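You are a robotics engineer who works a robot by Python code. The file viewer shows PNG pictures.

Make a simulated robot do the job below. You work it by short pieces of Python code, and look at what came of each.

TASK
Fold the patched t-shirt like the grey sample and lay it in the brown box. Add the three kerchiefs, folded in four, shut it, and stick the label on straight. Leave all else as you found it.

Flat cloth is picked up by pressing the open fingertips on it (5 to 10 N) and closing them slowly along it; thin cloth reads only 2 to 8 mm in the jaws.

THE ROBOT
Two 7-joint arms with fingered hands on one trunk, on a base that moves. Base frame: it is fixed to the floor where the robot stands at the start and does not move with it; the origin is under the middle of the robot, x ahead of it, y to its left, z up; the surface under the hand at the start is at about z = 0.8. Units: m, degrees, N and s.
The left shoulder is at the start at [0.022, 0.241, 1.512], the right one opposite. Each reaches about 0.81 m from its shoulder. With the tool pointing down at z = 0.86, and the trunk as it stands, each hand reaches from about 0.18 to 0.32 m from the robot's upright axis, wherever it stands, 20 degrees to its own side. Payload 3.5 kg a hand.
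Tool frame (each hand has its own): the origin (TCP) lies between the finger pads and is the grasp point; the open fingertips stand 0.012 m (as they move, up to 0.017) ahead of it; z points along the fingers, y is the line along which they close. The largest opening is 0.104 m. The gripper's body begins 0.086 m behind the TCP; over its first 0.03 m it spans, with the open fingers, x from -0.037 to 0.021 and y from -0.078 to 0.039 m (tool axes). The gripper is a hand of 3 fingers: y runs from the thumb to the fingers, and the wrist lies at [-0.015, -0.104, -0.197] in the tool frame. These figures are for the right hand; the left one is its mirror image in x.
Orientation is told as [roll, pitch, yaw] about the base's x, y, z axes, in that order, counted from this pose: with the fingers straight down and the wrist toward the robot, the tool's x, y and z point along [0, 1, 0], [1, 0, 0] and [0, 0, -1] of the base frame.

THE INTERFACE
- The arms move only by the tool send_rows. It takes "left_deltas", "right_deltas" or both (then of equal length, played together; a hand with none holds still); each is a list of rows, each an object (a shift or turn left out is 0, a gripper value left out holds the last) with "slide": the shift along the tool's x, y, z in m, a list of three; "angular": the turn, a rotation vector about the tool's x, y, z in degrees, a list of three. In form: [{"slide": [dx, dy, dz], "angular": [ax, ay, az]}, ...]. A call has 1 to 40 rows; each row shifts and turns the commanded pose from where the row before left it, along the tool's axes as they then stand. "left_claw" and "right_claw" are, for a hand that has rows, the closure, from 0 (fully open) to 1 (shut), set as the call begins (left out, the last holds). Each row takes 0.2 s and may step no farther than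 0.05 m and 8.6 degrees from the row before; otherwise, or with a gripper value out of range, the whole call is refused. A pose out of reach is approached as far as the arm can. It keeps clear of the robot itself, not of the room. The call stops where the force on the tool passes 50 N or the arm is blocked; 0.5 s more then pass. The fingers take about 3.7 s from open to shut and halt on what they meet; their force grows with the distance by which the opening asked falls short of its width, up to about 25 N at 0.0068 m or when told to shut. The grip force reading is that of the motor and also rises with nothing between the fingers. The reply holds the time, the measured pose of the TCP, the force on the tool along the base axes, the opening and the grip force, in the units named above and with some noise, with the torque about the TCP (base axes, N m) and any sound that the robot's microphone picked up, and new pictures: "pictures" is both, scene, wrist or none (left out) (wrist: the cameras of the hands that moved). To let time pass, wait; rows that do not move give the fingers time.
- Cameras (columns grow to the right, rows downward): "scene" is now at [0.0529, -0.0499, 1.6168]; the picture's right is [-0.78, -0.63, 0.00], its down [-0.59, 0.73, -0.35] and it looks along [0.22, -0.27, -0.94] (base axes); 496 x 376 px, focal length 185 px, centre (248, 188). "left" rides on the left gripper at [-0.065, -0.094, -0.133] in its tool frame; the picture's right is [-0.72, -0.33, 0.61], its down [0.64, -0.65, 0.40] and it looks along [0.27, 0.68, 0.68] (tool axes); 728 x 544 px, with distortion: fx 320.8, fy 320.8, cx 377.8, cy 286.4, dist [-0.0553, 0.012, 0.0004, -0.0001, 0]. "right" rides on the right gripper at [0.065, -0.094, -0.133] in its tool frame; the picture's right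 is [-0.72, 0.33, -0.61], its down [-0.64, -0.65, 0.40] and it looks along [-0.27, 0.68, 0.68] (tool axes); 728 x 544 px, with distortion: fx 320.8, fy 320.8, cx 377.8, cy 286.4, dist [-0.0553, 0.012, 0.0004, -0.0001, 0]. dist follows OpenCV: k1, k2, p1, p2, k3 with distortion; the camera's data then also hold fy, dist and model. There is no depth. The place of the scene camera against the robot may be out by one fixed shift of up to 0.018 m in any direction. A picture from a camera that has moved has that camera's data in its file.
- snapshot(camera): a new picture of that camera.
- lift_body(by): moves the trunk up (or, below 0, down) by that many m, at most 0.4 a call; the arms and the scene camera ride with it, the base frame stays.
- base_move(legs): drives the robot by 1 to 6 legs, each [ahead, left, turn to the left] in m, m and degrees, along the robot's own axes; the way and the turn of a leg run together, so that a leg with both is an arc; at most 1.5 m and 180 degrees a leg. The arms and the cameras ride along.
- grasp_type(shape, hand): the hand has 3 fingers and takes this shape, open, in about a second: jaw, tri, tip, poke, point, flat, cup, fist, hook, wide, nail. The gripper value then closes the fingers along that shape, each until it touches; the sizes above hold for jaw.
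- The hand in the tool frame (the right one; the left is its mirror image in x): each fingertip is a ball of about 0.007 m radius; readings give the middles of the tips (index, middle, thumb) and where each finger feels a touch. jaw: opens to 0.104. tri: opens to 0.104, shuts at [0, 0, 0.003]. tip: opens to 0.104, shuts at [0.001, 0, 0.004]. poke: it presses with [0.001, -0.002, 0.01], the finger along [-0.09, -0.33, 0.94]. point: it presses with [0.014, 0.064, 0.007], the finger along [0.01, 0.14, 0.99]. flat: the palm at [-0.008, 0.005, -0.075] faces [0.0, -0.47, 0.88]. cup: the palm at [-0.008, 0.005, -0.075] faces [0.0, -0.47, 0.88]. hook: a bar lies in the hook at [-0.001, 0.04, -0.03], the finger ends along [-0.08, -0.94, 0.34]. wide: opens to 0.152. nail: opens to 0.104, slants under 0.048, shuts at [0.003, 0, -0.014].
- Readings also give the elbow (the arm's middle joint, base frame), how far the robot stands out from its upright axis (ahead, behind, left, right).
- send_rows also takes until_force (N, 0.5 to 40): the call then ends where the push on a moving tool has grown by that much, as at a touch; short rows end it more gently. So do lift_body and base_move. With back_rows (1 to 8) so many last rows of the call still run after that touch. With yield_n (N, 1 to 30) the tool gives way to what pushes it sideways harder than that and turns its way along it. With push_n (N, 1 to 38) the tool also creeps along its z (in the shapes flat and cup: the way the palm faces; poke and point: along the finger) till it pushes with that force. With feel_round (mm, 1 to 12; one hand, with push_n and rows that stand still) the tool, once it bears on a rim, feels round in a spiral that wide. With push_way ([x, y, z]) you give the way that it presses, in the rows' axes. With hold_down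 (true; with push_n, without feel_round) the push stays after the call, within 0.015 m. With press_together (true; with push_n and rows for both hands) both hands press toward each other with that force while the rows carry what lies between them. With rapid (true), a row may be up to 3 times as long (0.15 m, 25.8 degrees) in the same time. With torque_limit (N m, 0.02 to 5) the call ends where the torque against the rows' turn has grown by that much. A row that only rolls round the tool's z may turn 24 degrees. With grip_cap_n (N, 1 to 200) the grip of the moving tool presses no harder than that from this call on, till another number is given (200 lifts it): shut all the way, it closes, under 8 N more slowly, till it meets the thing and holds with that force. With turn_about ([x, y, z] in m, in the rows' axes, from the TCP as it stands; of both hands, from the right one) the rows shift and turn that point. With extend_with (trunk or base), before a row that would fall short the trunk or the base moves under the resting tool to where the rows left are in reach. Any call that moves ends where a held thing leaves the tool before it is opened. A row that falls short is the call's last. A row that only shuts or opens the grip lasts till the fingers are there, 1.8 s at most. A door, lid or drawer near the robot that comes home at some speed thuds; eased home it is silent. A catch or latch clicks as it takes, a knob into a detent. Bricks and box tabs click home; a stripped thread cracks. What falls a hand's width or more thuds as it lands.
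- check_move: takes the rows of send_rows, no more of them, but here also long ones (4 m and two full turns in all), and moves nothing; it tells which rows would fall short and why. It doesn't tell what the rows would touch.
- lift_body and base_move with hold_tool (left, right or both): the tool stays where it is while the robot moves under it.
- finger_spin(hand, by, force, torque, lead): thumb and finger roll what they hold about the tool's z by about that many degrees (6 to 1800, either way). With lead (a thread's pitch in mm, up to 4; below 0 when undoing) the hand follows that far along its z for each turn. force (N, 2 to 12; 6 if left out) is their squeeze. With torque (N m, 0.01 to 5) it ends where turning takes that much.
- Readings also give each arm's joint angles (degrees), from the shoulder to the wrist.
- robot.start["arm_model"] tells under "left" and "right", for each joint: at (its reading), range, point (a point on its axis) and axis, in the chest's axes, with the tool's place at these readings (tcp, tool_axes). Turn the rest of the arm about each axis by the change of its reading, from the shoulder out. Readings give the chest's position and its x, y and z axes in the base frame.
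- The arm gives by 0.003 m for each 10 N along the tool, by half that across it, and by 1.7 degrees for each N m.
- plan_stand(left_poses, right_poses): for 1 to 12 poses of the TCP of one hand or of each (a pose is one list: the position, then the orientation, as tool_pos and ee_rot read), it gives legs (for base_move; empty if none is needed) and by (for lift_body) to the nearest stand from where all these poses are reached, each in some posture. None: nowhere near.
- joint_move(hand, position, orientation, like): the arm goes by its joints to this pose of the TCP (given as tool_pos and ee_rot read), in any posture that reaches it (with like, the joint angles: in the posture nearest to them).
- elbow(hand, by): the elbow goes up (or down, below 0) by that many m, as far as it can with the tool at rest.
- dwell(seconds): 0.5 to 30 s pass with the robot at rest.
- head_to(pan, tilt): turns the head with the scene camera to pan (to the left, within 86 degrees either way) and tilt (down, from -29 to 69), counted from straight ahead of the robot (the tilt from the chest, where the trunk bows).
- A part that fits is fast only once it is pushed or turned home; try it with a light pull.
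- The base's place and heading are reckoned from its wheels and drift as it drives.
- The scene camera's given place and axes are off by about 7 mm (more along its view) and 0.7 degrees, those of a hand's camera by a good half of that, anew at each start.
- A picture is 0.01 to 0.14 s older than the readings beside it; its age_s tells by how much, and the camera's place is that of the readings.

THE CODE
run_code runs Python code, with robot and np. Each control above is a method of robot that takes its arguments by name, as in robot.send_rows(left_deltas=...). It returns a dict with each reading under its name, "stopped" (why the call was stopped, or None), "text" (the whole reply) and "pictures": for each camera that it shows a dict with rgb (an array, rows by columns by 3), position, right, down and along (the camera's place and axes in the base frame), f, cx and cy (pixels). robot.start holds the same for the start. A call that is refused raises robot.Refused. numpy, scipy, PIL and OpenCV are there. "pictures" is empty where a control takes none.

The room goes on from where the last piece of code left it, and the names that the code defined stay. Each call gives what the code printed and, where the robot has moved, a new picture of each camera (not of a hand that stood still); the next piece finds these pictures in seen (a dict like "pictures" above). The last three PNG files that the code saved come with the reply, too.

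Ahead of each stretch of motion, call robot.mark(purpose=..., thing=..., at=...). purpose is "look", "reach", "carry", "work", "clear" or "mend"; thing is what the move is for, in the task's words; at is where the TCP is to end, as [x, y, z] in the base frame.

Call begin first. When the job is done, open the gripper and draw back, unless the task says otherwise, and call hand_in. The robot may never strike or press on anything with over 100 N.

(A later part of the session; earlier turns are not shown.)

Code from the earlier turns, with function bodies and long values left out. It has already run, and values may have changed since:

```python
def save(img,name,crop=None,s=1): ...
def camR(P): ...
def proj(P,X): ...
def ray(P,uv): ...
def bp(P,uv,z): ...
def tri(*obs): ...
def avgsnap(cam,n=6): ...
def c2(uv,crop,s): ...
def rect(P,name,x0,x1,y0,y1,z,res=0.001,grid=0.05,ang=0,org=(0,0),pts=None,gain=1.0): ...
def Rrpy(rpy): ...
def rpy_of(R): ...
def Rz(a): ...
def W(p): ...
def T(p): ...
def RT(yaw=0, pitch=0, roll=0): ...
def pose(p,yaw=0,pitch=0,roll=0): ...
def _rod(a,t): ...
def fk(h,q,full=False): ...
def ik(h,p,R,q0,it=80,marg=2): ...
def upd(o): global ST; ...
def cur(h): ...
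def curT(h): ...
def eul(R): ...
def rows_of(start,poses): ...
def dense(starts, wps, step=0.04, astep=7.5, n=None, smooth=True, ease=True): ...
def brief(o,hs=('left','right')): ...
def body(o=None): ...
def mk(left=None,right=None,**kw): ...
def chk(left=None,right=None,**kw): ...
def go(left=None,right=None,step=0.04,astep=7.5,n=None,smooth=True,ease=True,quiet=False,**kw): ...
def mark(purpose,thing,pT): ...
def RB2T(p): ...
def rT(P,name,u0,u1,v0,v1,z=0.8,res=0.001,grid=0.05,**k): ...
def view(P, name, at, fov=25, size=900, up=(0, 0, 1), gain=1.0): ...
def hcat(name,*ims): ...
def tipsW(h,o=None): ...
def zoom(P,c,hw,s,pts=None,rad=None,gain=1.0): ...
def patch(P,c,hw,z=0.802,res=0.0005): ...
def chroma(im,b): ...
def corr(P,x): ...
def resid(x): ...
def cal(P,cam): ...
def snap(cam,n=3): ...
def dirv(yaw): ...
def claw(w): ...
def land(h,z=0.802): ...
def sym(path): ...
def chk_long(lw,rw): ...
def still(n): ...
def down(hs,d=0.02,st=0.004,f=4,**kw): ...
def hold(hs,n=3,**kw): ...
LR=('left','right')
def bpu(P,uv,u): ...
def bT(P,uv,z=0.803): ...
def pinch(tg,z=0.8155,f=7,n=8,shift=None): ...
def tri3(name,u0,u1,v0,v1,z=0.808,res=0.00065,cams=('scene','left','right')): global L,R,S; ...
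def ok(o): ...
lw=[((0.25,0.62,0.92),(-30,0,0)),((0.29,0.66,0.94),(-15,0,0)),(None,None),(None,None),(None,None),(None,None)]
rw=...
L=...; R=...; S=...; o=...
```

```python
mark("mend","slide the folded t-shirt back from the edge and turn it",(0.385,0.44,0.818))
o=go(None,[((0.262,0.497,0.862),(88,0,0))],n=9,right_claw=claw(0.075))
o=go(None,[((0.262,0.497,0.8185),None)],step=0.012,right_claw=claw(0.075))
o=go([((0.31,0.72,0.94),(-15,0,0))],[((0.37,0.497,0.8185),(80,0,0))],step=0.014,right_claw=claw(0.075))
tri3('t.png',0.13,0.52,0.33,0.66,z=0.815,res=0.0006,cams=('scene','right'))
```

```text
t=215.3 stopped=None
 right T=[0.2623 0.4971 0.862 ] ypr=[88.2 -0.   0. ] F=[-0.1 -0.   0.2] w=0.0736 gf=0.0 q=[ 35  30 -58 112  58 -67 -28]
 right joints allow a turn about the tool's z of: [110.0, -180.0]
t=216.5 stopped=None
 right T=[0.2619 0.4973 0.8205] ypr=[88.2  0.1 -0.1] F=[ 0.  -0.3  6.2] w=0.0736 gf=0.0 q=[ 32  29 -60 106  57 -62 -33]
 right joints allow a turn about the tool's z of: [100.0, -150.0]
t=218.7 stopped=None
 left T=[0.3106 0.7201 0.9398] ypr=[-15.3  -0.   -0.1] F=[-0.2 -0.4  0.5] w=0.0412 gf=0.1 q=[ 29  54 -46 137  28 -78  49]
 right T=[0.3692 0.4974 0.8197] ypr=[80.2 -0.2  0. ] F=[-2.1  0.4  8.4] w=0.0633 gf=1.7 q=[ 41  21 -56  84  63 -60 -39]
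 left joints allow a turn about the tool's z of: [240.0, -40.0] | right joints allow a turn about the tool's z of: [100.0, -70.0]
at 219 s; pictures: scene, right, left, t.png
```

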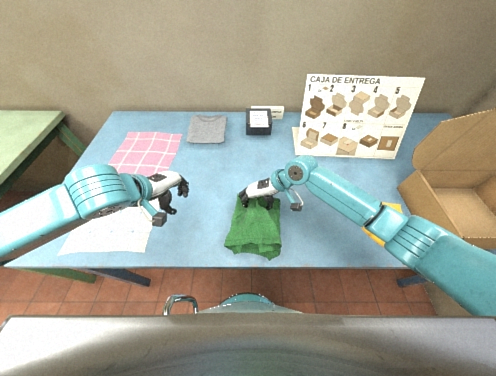

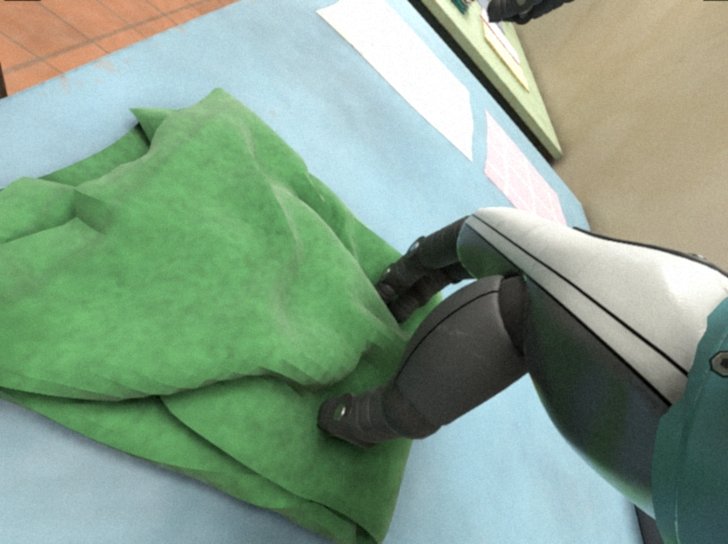

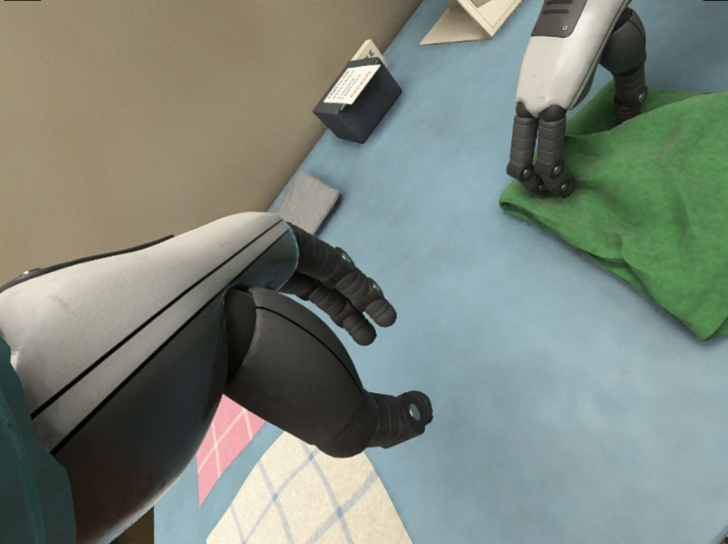

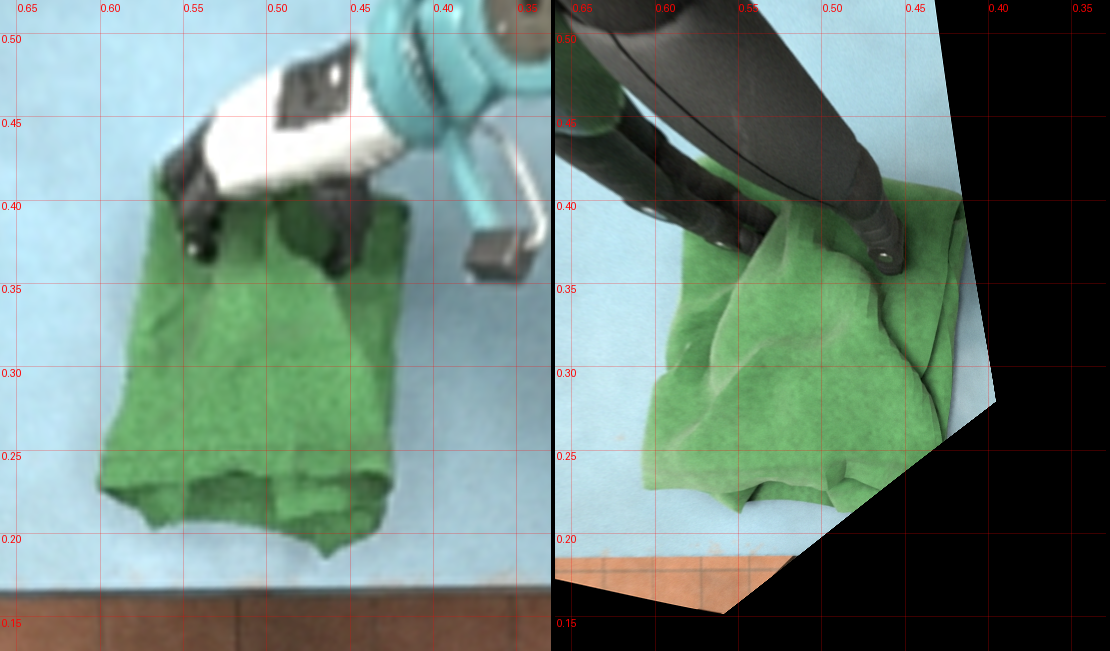

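```python
mark("work","turn the folded t-shirt to lie as in the box",(0.385,0.43,0.822))
o=go(None,[((0.371,0.497,0.8225),(80,0,0))],n=3,right_claw=claw(0.078))
o=go(None,[((0.395,0.48,0.8225),(42,0,0)),((0.395,0.435,0.8225),(-2,0,0))],step=0.01,astep=4.5,right_claw=claw(0.078))
tri3('t.png',0.22,0.55,0.33,0.70,z=0.815,res=0.0006,cams=('scene','right'))
```

```text
t=220.0 stopped=None
 right T=[0.3717 0.496  0.8204] ypr=[79.8  0.1 -0.1] F=[-0.5 -0.   3.9] w=0.0809 gf=5.5 q=[ 41  21 -56  84  63 -60 -39]
 right joints allow a turn about the tool's z of: [100.0, -80.0]
t=224.2 stopped=None
 right T=[0.3948 0.4349 0.8216] ypr=[-2. -0.  0.] F=[0.5 1.4 1.9] w=0.0605 gf=0.7 q=[ 20  11 -39 100  -7 -77  44]
 right joints allow a turn about the tool's z of: [50.0, -150.0]
at 225 s; pictures: scene, right, t.png
```

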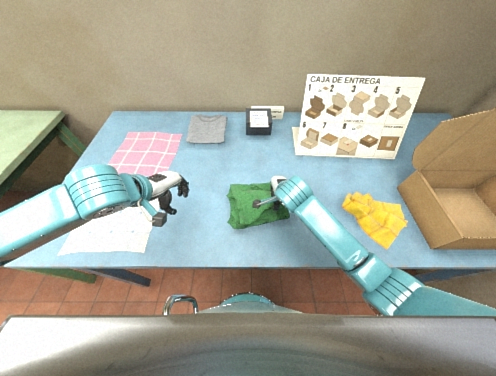

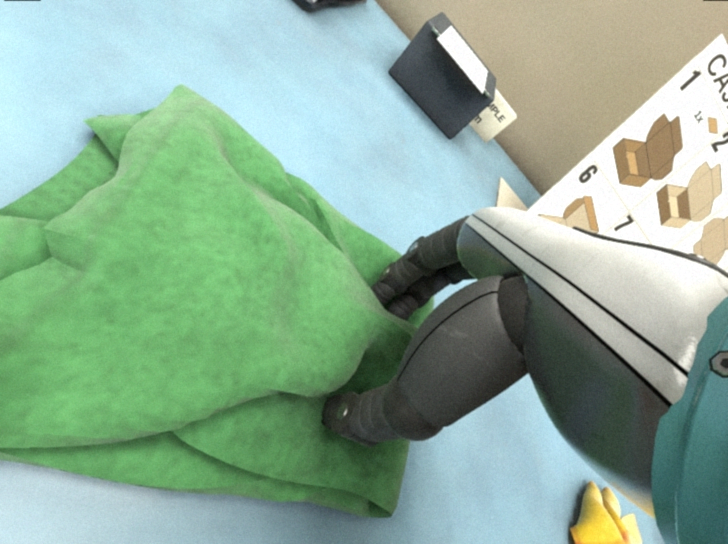

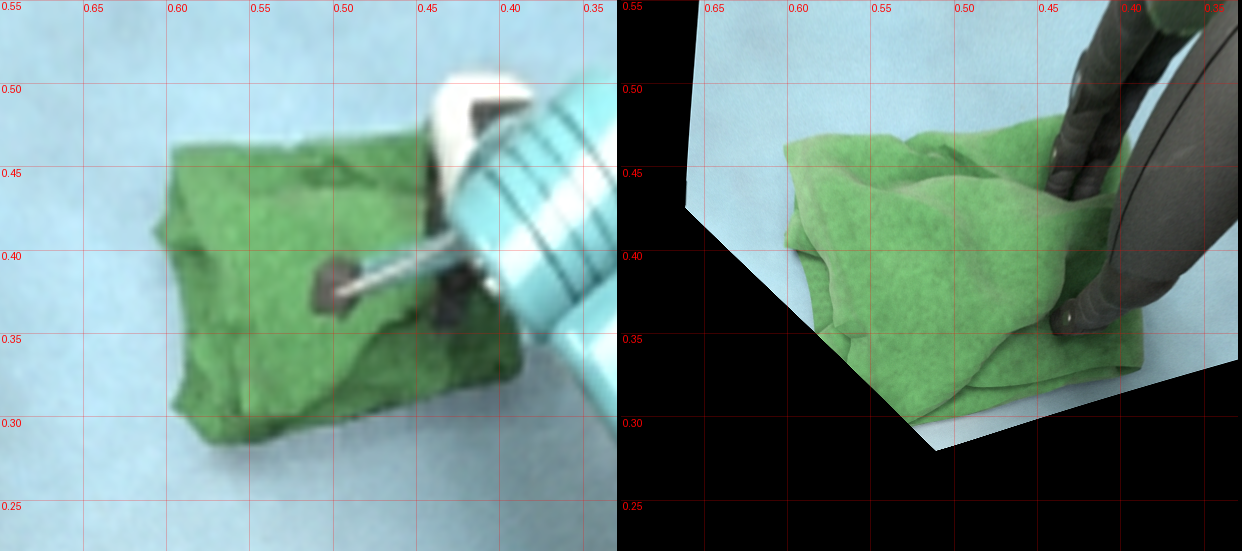

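```python
mark("reach","the folded t-shirt's near long edge",(0.335,0.425,0.815))
o=go(None,[((0.395,0.435,0.827),None)],n=4,right_claw=claw(0.09))
o=go([((0.30,0.66,0.92),(-15,0,0)),((0.295,0.57,0.885),(-15,0,0))],[((0.39,0.43,0.865),(5,0,0)),((0.33,0.40,0.885),(38,0,0))],step=0.02,left_claw=claw(0.038),right_claw=claw(0.05))
tri3('t.png',0.22,0.55,0.33,0.70,z=0.808,res=0.0007)
```

```text
t=225.9 stopped=None
 right T=[0.3951 0.4346 0.8261] ypr=[-1.9 -0.1 -0.1] F=[-0.   0.5  0.2] w=0.0913 gf=6.6 q=[ 20  11 -39 101  -6 -78  43]
 right joints allow a turn about the tool's z of: [50.0, -160.0]
t=227.3 stopped=stopped in row 4 (right hand): the held thing left the tool; the commanded pose is now the measured one
 left T=[0.3    0.6592 0.9198] ypr=[-14.9  -0.1   0.2] F=[-0.2  0.1  0.1] w=0.0389 gf=0.0 q=[ 30  41 -54 135  17 -86  52]
 right T=[0.3891 0.4302 0.8651] ypr=[ 5.7  0.2 -0.2] F=[ 0.1  0.3 -0.3] w=0.0448 gf=0.0 q=[ 22  16 -39 109   2 -82  37]
 left joints allow a turn about the tool's z of: [240.0, -60.0] | right joints allow a turn about the tool's z of: [60.0, -210.0] | stopped in row 4 (right hand): the held thing left the tool; the commanded pose is now the measured one
at 227 s; pictures: scene, right, left, t.png
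```

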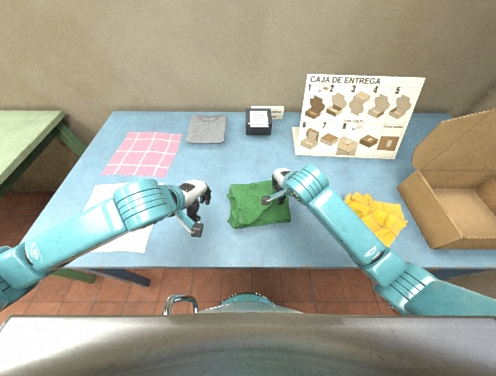

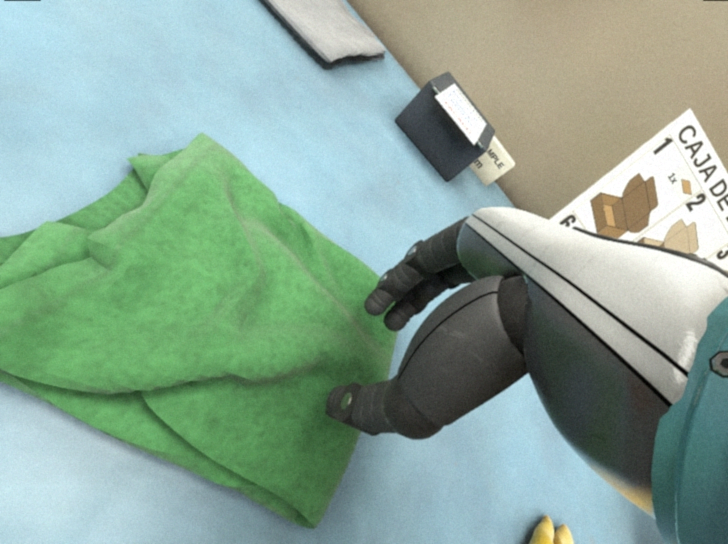

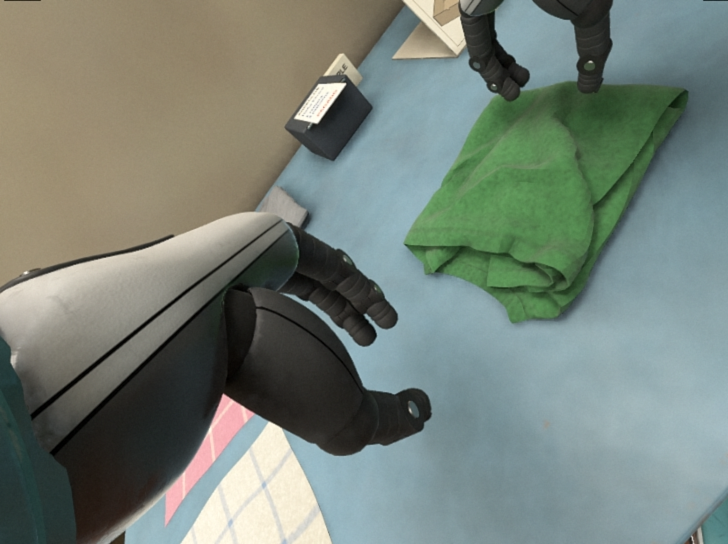

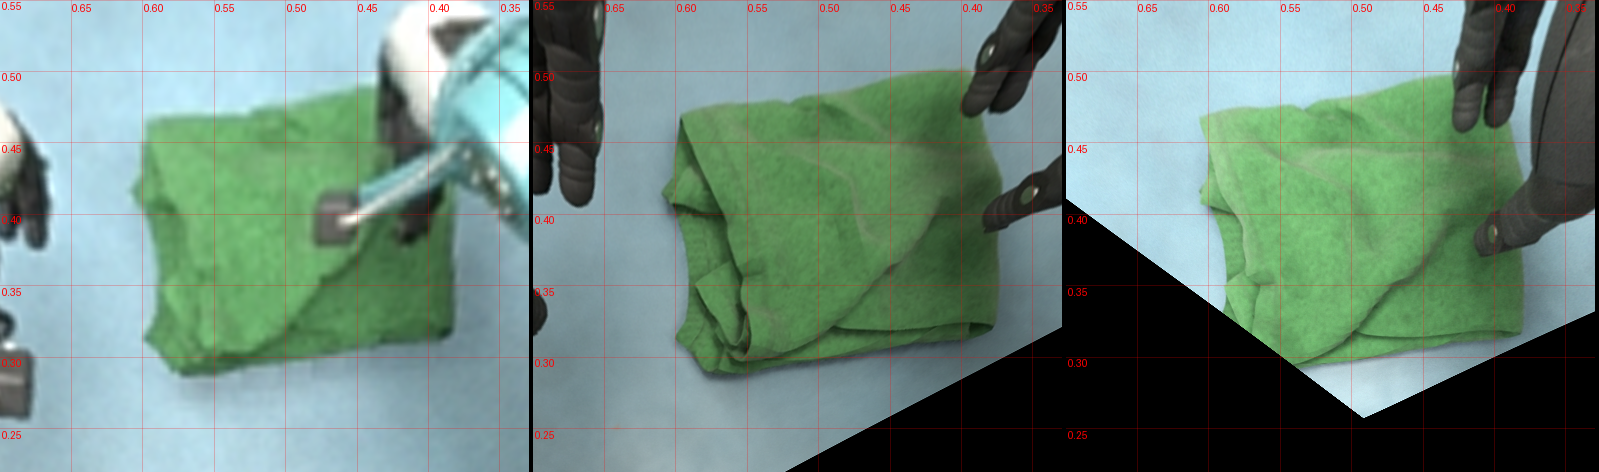

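```python
pl=np.array([0.299,0.542,0])+0.028*dirv(-12); pr=np.array([0.317,0.398,0])+0.028*dirv(35); print(pl,pr)
lw=[((0.305,0.59,0.895),(-13,3,0)),((pl[0],pl[1],0.852),(-12,4,0))]
rw=[((0.36,0.415,0.87),(22,3,0)),((pr[0],pr[1],0.848),(35,4,0))]
o=go(lw,rw,step=0.022,left_claw=claw(0.041),right_claw=claw(0.041))
L=snap('left',3);R=snap('right',3)
hcat('a.png',zoom(L,(400,360),130,3,land('left',0.808),0.003,1.4),zoom(R,(355,350),130,3,land('right',0.808),0.003,1.3))
```

```text
[0.3264 0.5362 0.    ] [0.3399 0.4141 0.    ]
t=229.3 stopped=None
 left T=[0.3266 0.5359 0.852 ] ypr=[-12.1   3.8   0.3] F=[-0.3  0.7  0.4] w=0.0412 gf=0.0 q=[ 30  17 -66 111  -4 -82  57]
 right T=[0.3396 0.4141 0.848 ] ypr=[35.   3.8 -0.1] F=[0.3 0.  0.6] w=0.0409 gf=0.0 q=[ 17  33 -41 116  23 -61  15]
 left joints allow a turn about the tool's z of: [240.0, -60.0] | right joints allow a turn about the tool's z of: [80.0, -210.0]
at 229 s; pictures: scene, right, left, a.png
```

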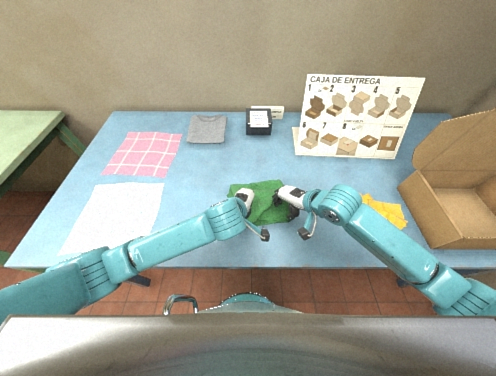

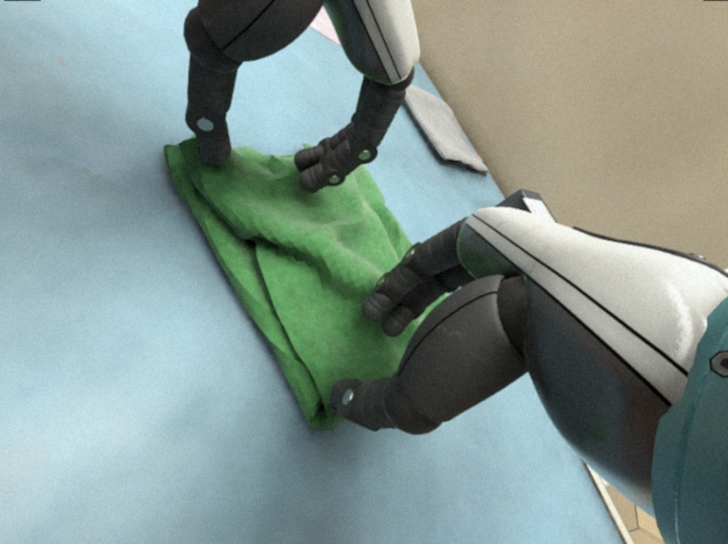

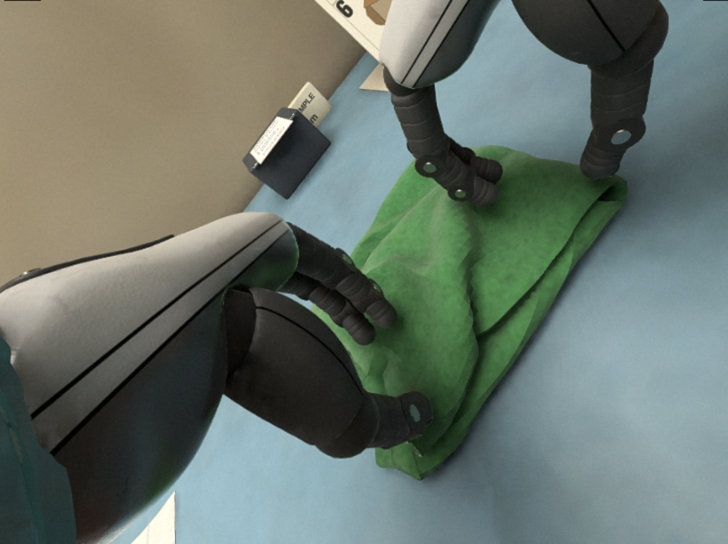

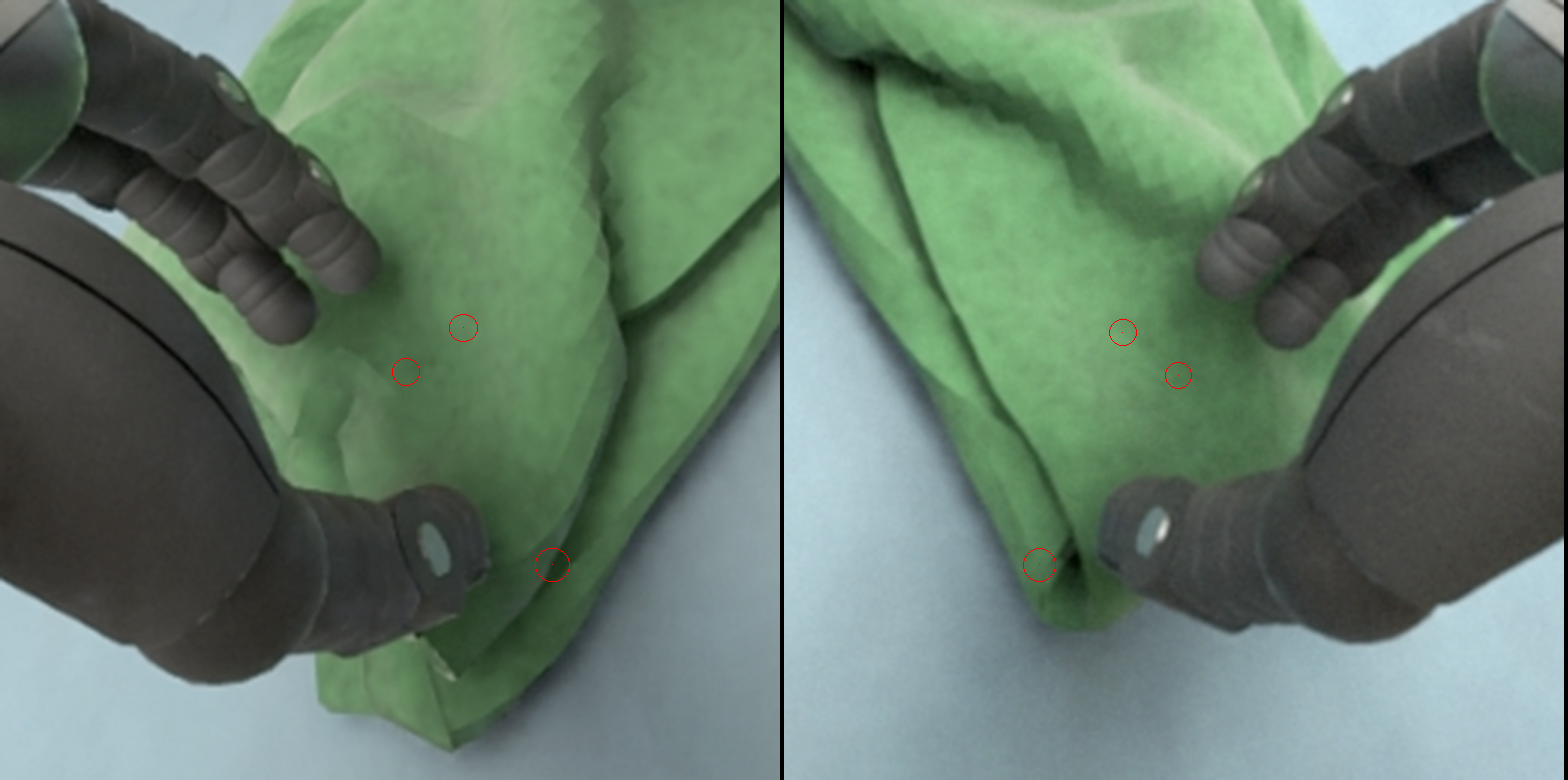

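```python
mark("carry","the folded t-shirt, to the brown box",(0.40,0.535,1.05))
o=pinch({'left':(0.327,0.537),'right':(0.341,0.4145)},z=0.8215,f=8,n=9,shift={'left':(0,-0.003),'right':(0,0.006)})
a,b=curT('left'),curT('right')
o=go([((a[0]+0.02,a[1],0.875),(-12,4,0))],[((b[0]+0.02,b[1],0.875),(35,4,0))],step=0.015,left_claw=1.0,right_claw=1.0)
```

```text
pressed [('left', 0.8189, 5.0, 0.0428), ('right', 0.8192, 5.4, 0.0414)]
t=234.4 stopped=None
 left T=[0.3278 0.5336 0.8187] ypr=[-12.1   4.1   0.2] F=[-0.4 -0.4  7.1] w=0.0059 gf=24.8 q=[ 28  17 -67 105  -7 -76  59]
 right T=[0.3419 0.4218 0.8187] ypr=[35.   4.3 -0.1] F=[0.6 1.3 7.4] w=0.0000 gf=25.4 q=[ 16  31 -42 111  21 -56  14]
 left_mean force: [0.05, -0.17, 7.75] | right_mean force: [2.02, -0.1, 7.95] | left joints allow a turn about the tool's z of: [230.0, -50.0] | right joints allow a turn about the tool's z of: [70.0, -210.0]
t=236.4 stopped=None
 left T=[0.3474 0.5346 0.8717] ypr=[-12.    3.9  -0.2] F=[-0.8 -0.  -0.2] w=0.0014 gf=24.8 q=[ 32  16 -63 110  -1 -83  54]
 right T=[0.3621 0.4204 0.8719] ypr=[34.9  3.8 -0.1] F=[-0.3  0.4 -0.1] w=0.0000 gf=25.2 q=[ 22  31 -40 115  26 -66  14]
 left joints allow a turn about the tool's z of: [230.0, -60.0] | right joints allow a turn about the tool's z of: [80.0, -200.0]
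at 237 s; pictures: scene, right, left
```

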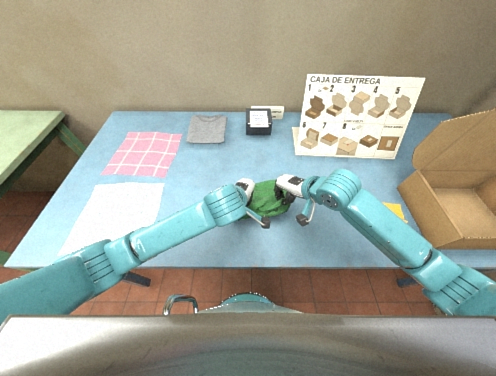

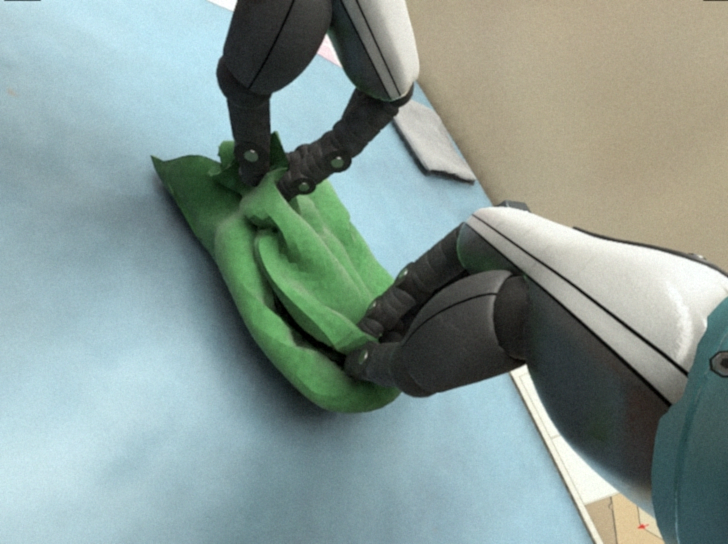

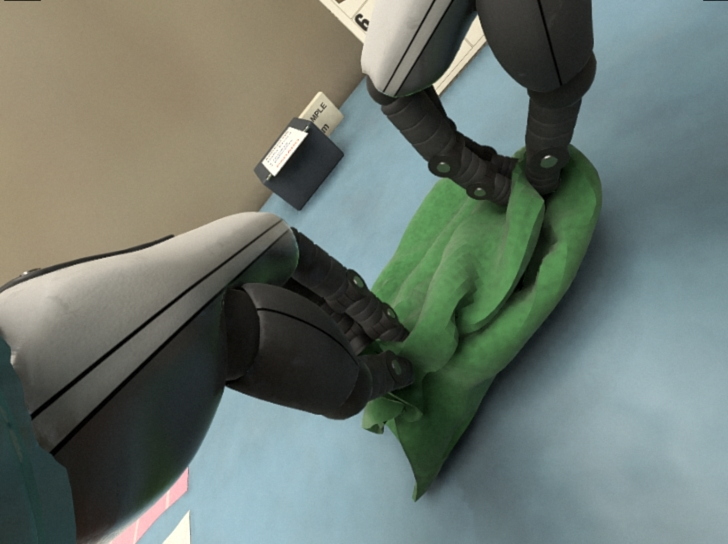

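```python
L=snap('left',4);R=snap('right',4)
hcat('a.png',zoom(L,(470,340),175,2,gain=1.5),zoom(R,(280,280),150,3,gain=1.3))
X,e=tri((L,(415,501)),(R,(151,156))); print(T(X),e)
hcat('b.png',zoom(L,(410,390),70,6,gain=1.7),zoom(R,(250,200),70,6,gain=1.4))
```

```text
[0.3098 0.5916 0.815 ] [array([-0.1, -0.2]), array([-0.2,  0. ])]
at 237 s; pictures: a.png, b.png
```

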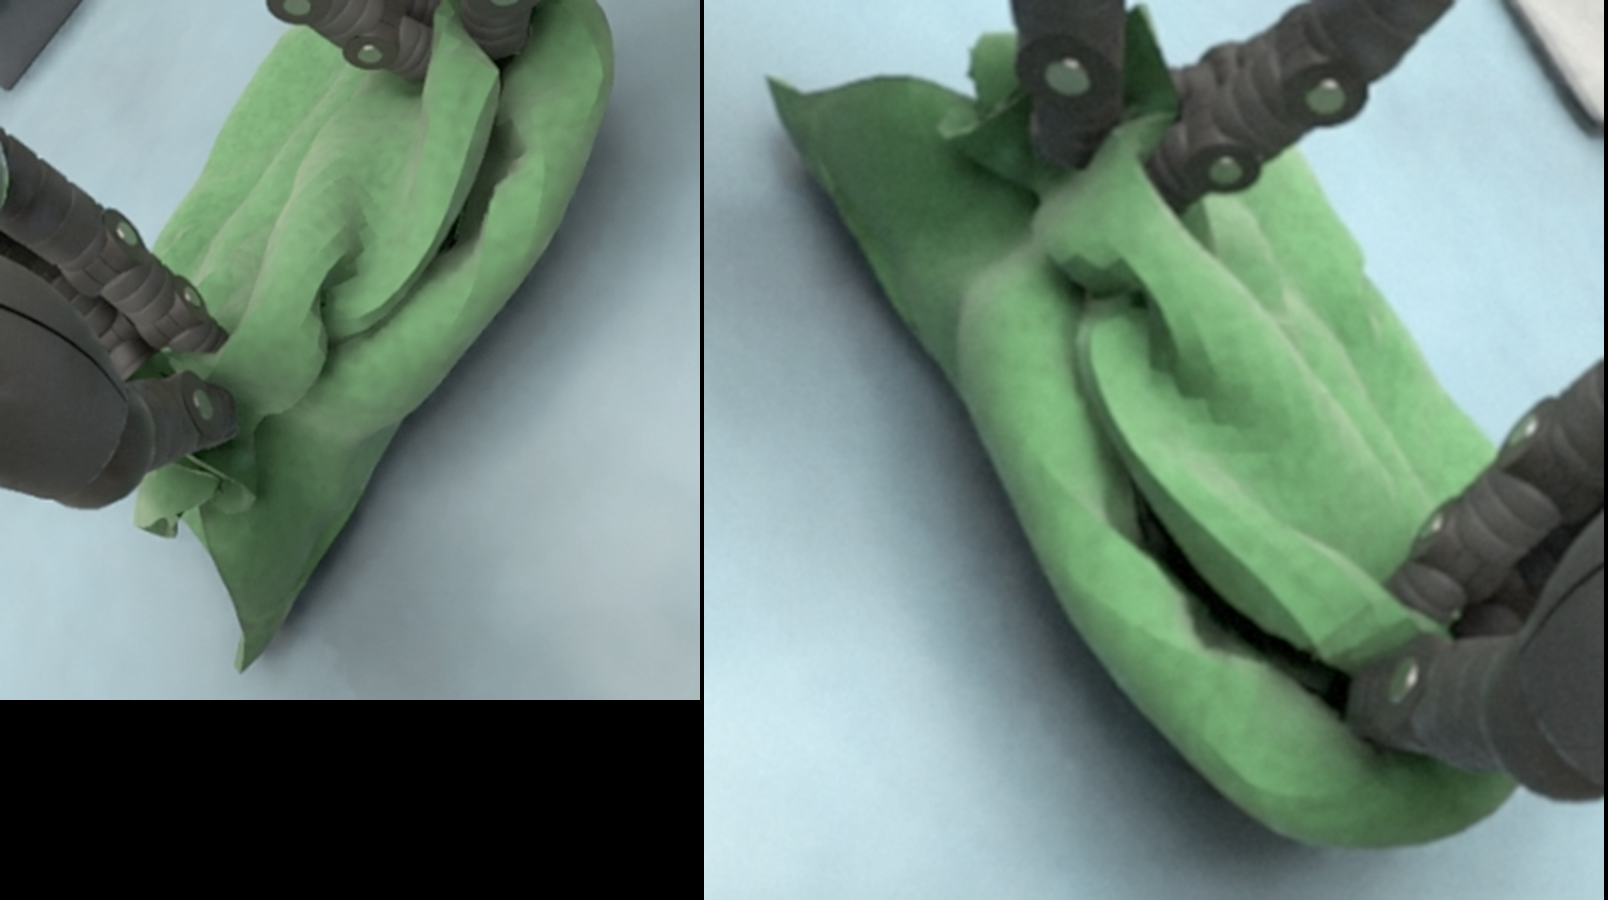

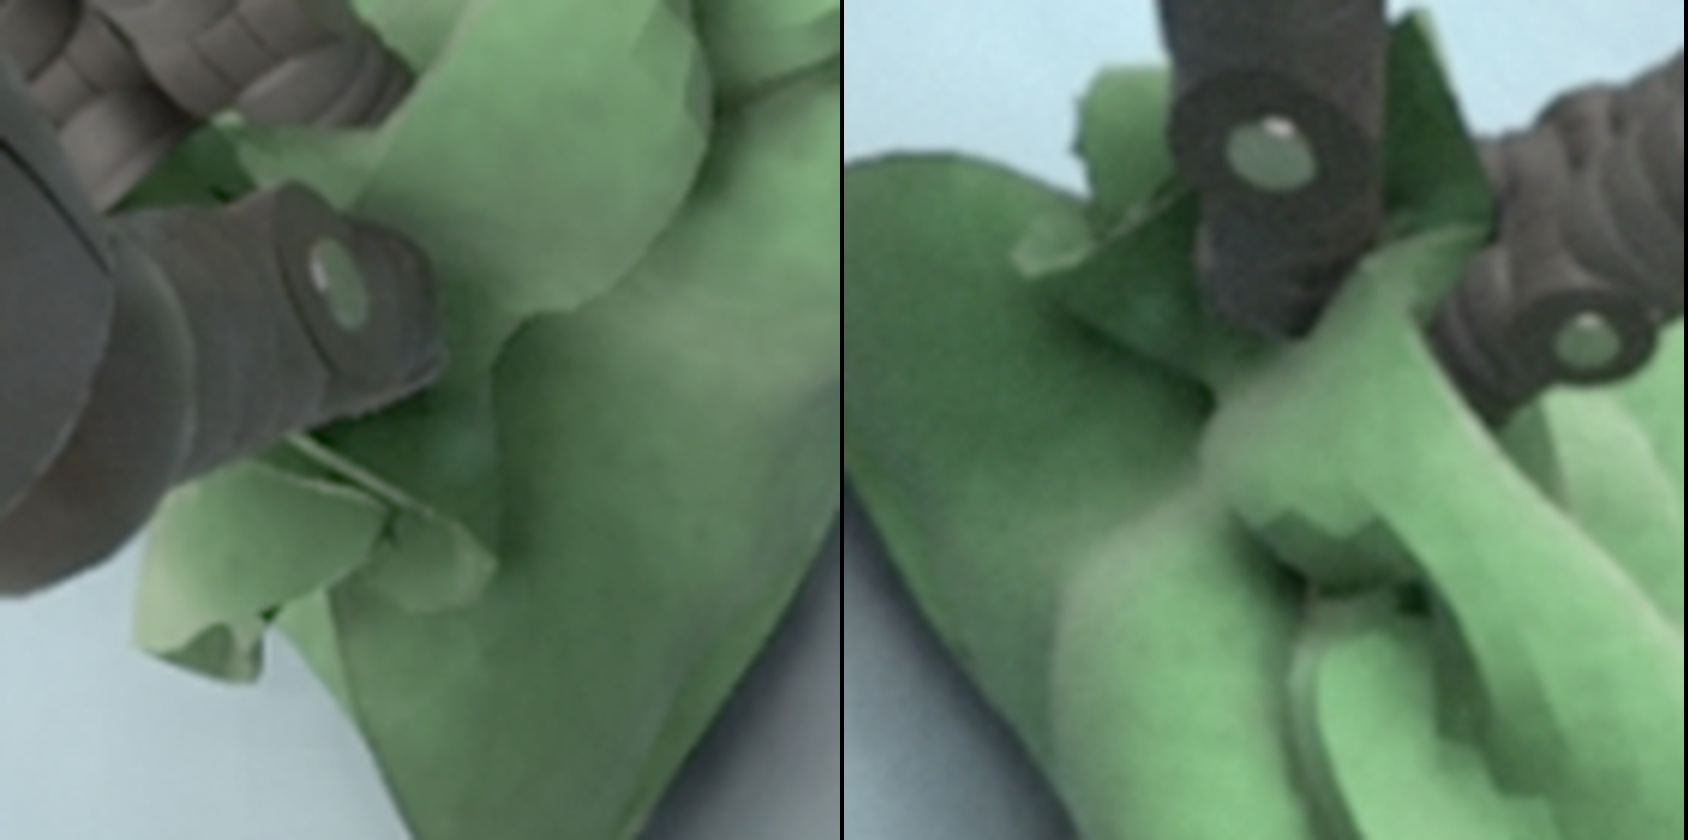

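```python
mark("mend","lay the folded t-shirt back to take all its layers",(0.327,0.534,0.82))
o=go([((0.335,0.534,0.846),(-12,4,0)),((0.322,0.534,0.8225),(-12,4,0))],[((0.349,0.421,0.846),(35,4,0)),((0.336,0.418,0.8225),(35,4,0))],step=0.012,left_claw=1.0,right_claw=1.0)
o=hold(LR,6,left_claw=claw(0.046),right_claw=claw(0.046))
tri3('t.png',0.22,0.55,0.33,0.70,z=0.808,res=0.0007)
```

```text
t=238.9 stopped=None
 left T=[0.3218 0.5334 0.8231] ypr=[-12.    4.   -0.2] F=[ 0.6 -0.9  2.2] w=0.0014 gf=24.9 q=[ 28  17 -67 107  -7 -77  59]
 right T=[0.3357 0.4187 0.8227] ypr=[35.   3.9 -0.1] F=[0.7 0.5 2.1] w=0.0000 gf=24.6 q=[ 15  32 -42 113  21 -58  14]
 left joints allow a turn about the tool's z of: [230.0, -50.0] | right joints allow a turn about the tool's z of: [70.0, -210.0]
t=241.3 stopped=None
 left T=[0.3222 0.5337 0.8228] ypr=[-12.    3.9  -0.2] F=[-0.4 -0.2  0.5] w=0.0476 gf=0.0 q=[ 28  17 -67 107  -7 -77  59]
 right T=[0.3356 0.4186 0.8224] ypr=[35.   3.9 -0.1] F=[0.2 0.2 1. ] w=0.0470 gf=0.1 q=[ 15  32 -42 113  21 -58  14]
 left_mean force: [-0.35, 0.04, 0.82] | right_mean force: [0.26, 0.13, 1.34] | left joints allow a turn about the tool's z of: [230.0, -50.0] | right joints allow a turn about the tool's z of: [70.0, -210.0]
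at 241 s; pictures: scene, right, left, t.png
```

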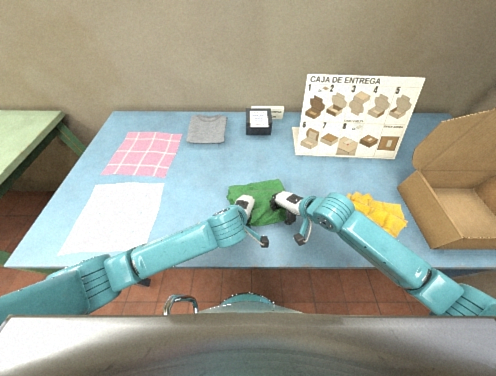

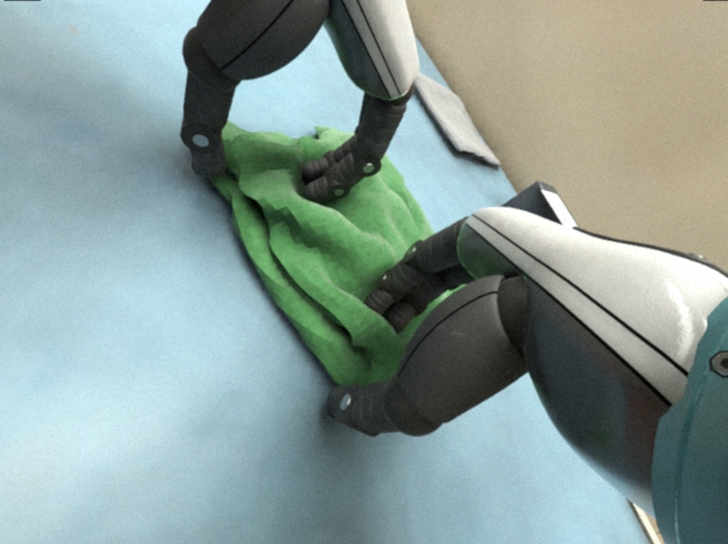

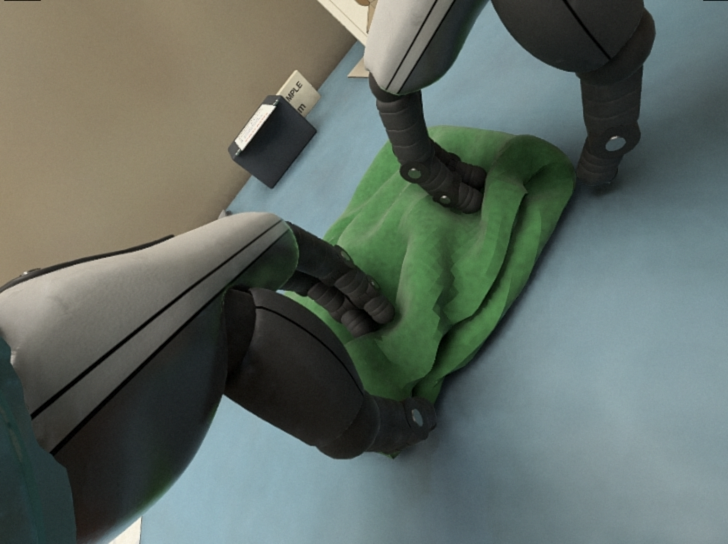

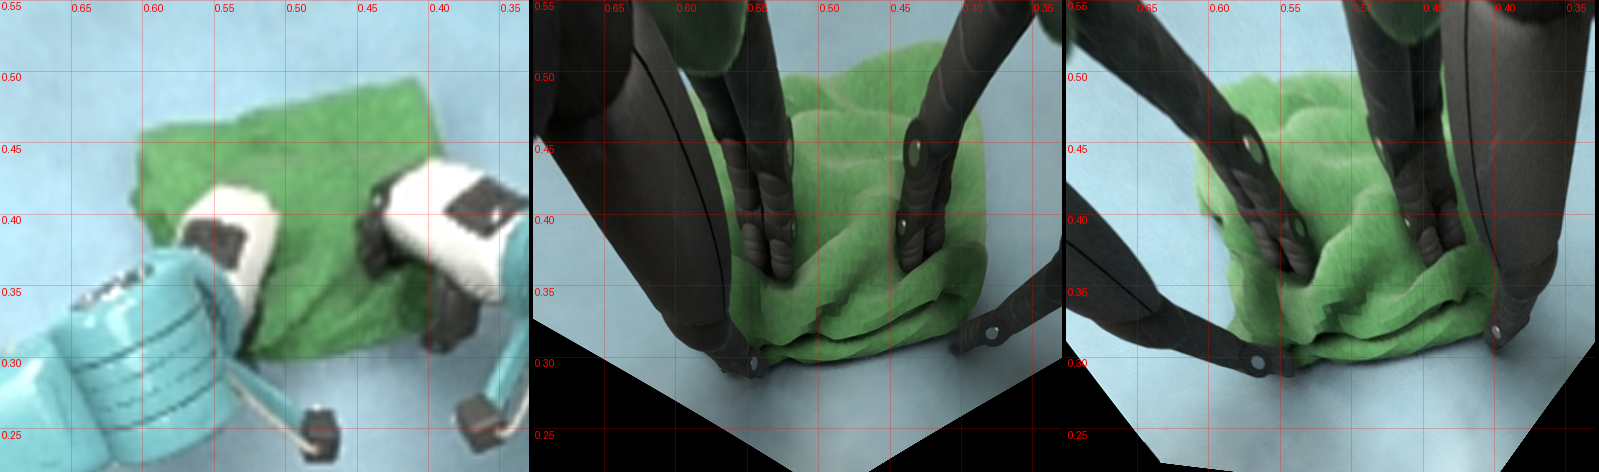

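```python
mark("mend","draw the folded t-shirt to the table's edge",(0.16,0.534,0.822))
o=go([((0.320,0.534,0.8215),None)],[((0.315,0.413,0.8215),None)],n=4,left_claw=claw(0.046),right_claw=claw(0.046))
o=upd(robot.base_move(legs=[[-0.158,0,0]])); body(); brief(o)
tri3('t.png',0.08,0.40,0.33,0.70,z=0.808,res=0.0007)
```

```text
t=242.5 stopped=None
 left T=[0.3199 0.5336 0.8218] ypr=[-12.    3.9  -0.2] F=[-0.5  0.1  0.4] w=0.0476 gf=0.1 q=[ 27  17 -67 107  -7 -77  59]
 right T=[0.3151 0.4127 0.8216] ypr=[35.   3.9 -0.1] F=[1.2 0.4 1.1] w=0.0462 gf=0.1 q=[ 12  34 -41 116  19 -57  16]
 left joints allow a turn about the tool's z of: [230.0, -50.0] | right joints allow a turn about the tool's z of: [70.0, -220.0]
base T [-0.229  0.524  0.   ] hd 0.0 chest T [-0.198  0.525  1.262] axes [[0.9144, -0.3952, -0.0874], [0.3967, 0.9179, 0.0], [0.0802, -0.0347, 0.9962]] travel [-0.356, 0.398] out [0.46, 0.24, 0.37, 0.47] elbows [-0.057  0.83   0.99 ] [-0.125  0.133  1.003]
t=248.5 stopped=None
 left T=[0.1639 0.5327 0.8217] ypr=[-12.    3.9  -0.2] F=[-0.3 -0.1  0.4] w=0.0476 gf=0.0 q=[ 27  17 -67 107  -7 -77  59]
 right T=[0.159  0.4117 0.8211] ypr=[35.   3.9 -0.1] F=[0.5 0.3 0.8] w=0.0468 gf=0.2 q=[ 12  34 -41 116  19 -57  16]
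at 249 s; pictures: scene, right, left, t.png
```

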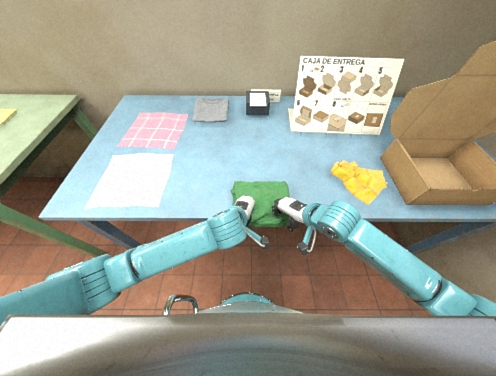

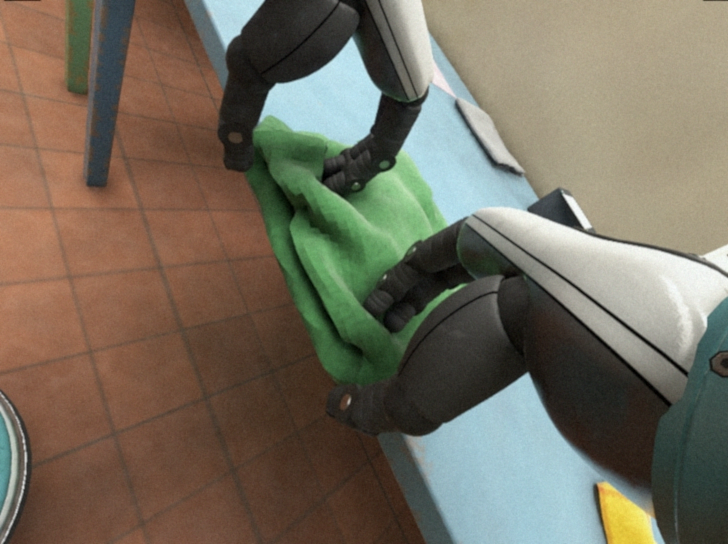

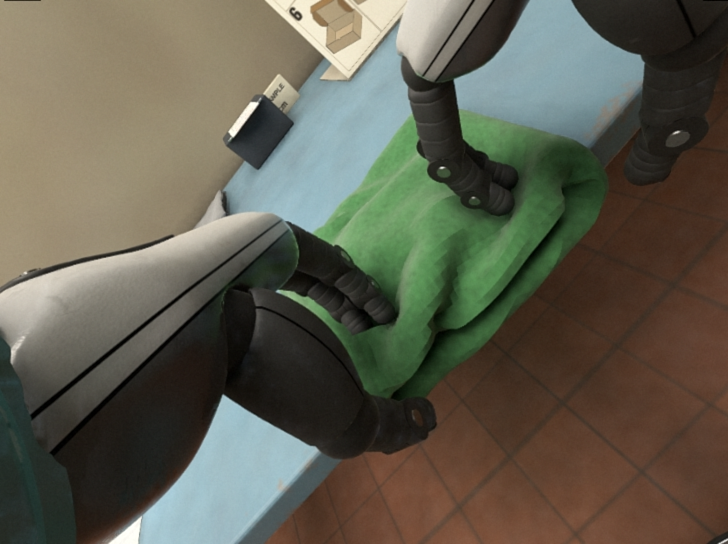

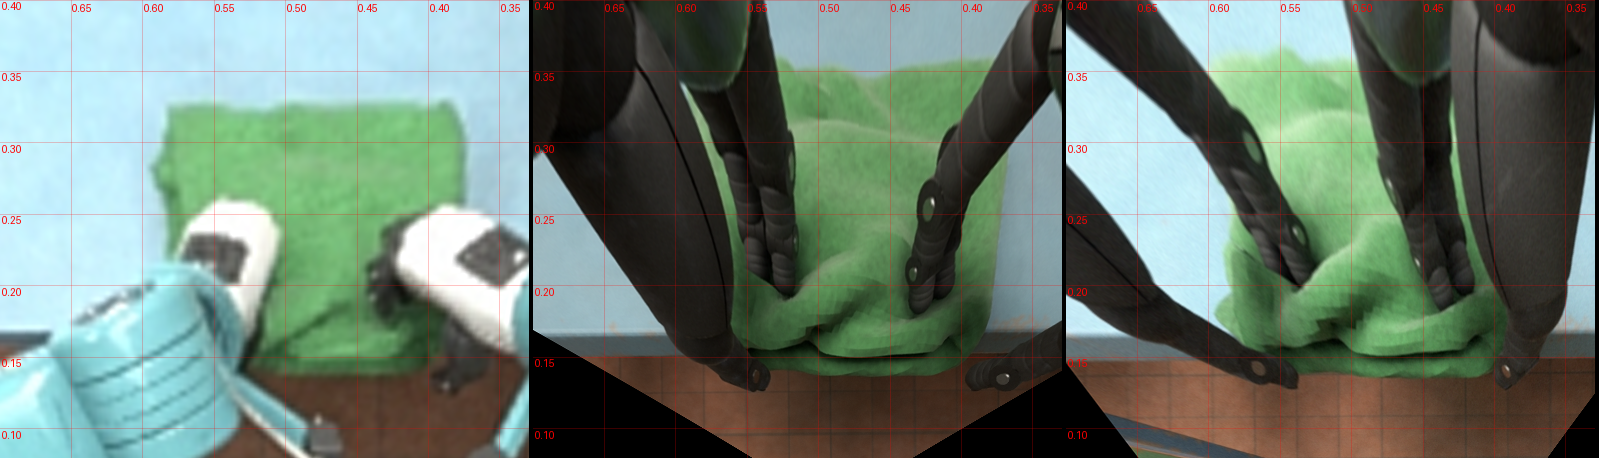

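```python
o=go([((0.153,0.533,0.8215),None),((0.150,0.535,0.87),None)],[((0.149,0.412,0.8212),None),((0.146,0.41,0.87),None)],step=0.012,left_claw=claw(0.055),right_claw=claw(0.055))
if o['stopped']:
    o=go([((0.150,0.535,0.87),None)],[((0.146,0.41,0.87),None)],step=0.02,left_claw=claw(0.055),right_claw=claw(0.055))
mark("reach","the folded t-shirt's overhanging edge",(0.152,0.535,0.812))
o=upd(robot.base_move(legs=[[-0.12,-0.05,0]])); body(); brief(o)
lw=[((0.05,0.53,0.85),(-15,35,0)),((0.085,0.535,0.815),(-15,60,0))]
rw=[((0.05,0.40,0.85),(20,35,0)),((0.085,0.41,0.815),(15,60,0))]
o=chk(lw,rw); o=chk(lw+[((0.153,0.535,0.812),None),((0.17,0.535,0.90),(-18,35,0)),((0.17,0.535,1.03),(-22,12,0))],rw+[((0.153,0.41,0.812),None),((0.17,0.41,0.90),(18,35,0)),((0.17,0.41,1.03),(22,12,0))])
```

```text
t=250.0 stopped=None
 left T=[0.1496 0.5352 0.8706] ypr=[-12.    4.   -0.2] F=[-0.4 -0.1 -0.6] w=0.0538 gf=0.0 q=[ 28  17 -65 117  -5 -87  56]
 right T=[0.1454 0.4099 0.8697] ypr=[35.   3.8 -0.1] F=[0.1 0.1 0. ] w=0.0546 gf=0.1 q=[ 12  36 -39 127  21 -66  18]
 left joints allow a turn about the tool's z of: [250.0, -50.0] | right joints allow a turn about the tool's z of: [80.0, -230.0]
base T [-0.35   0.476  0.   ] hd 0.3 chest T [-0.318  0.475  1.262] axes [[0.9144, -0.3954, -0.0867], [0.3969, 0.9179, 0.0002], [0.0795, -0.0346, 0.9962]] travel [-0.356, 0.398] out [0.45, 0.24, 0.37, 0.48] elbows [-0.174  0.781  0.992] [-0.241  0.073  1.01 ]
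t=251.6 stopped=None
 left T=[0.0308 0.4854 0.8705] ypr=[-12.    4.   -0.2] F=[-0.7  0.3 -0.2] w=0.0538 gf=0.1 q=[ 28  17 -65 117  -5 -87  56]
 right T=[0.0269 0.3606 0.8703] ypr=[35.   3.9 -0.1] F=[0.2 0.4 0.8] w=0.0546 gf=0.0 q=[ 12  36 -39 127  21 -66  18]
9 rows: every row is in reach
left fingertips at the last pose, as now bent (base frame): [[0.306, 0.438, 0.843], [0.315, 0.452, 0.843], [0.282, 0.465, 0.783]]
right fingertips at the last pose, as now bent (base frame): [[0.265, 0.344, 0.843], [0.262, 0.327, 0.843], [0.228, 0.343, 0.783]]
19 rows: every row is in reach
left fingertips at the last pose, as now bent (base frame): [[0.391, 0.392, 1.033], [0.403, 0.405, 1.034], [0.348, 0.446, 1.02]]
right fingertips at the last pose, as now bent (base frame): [[0.356, 0.312, 1.033], [0.356, 0.295, 1.033], [0.287, 0.308, 1.02]]
at 252 s; pictures: scene, right, left
```

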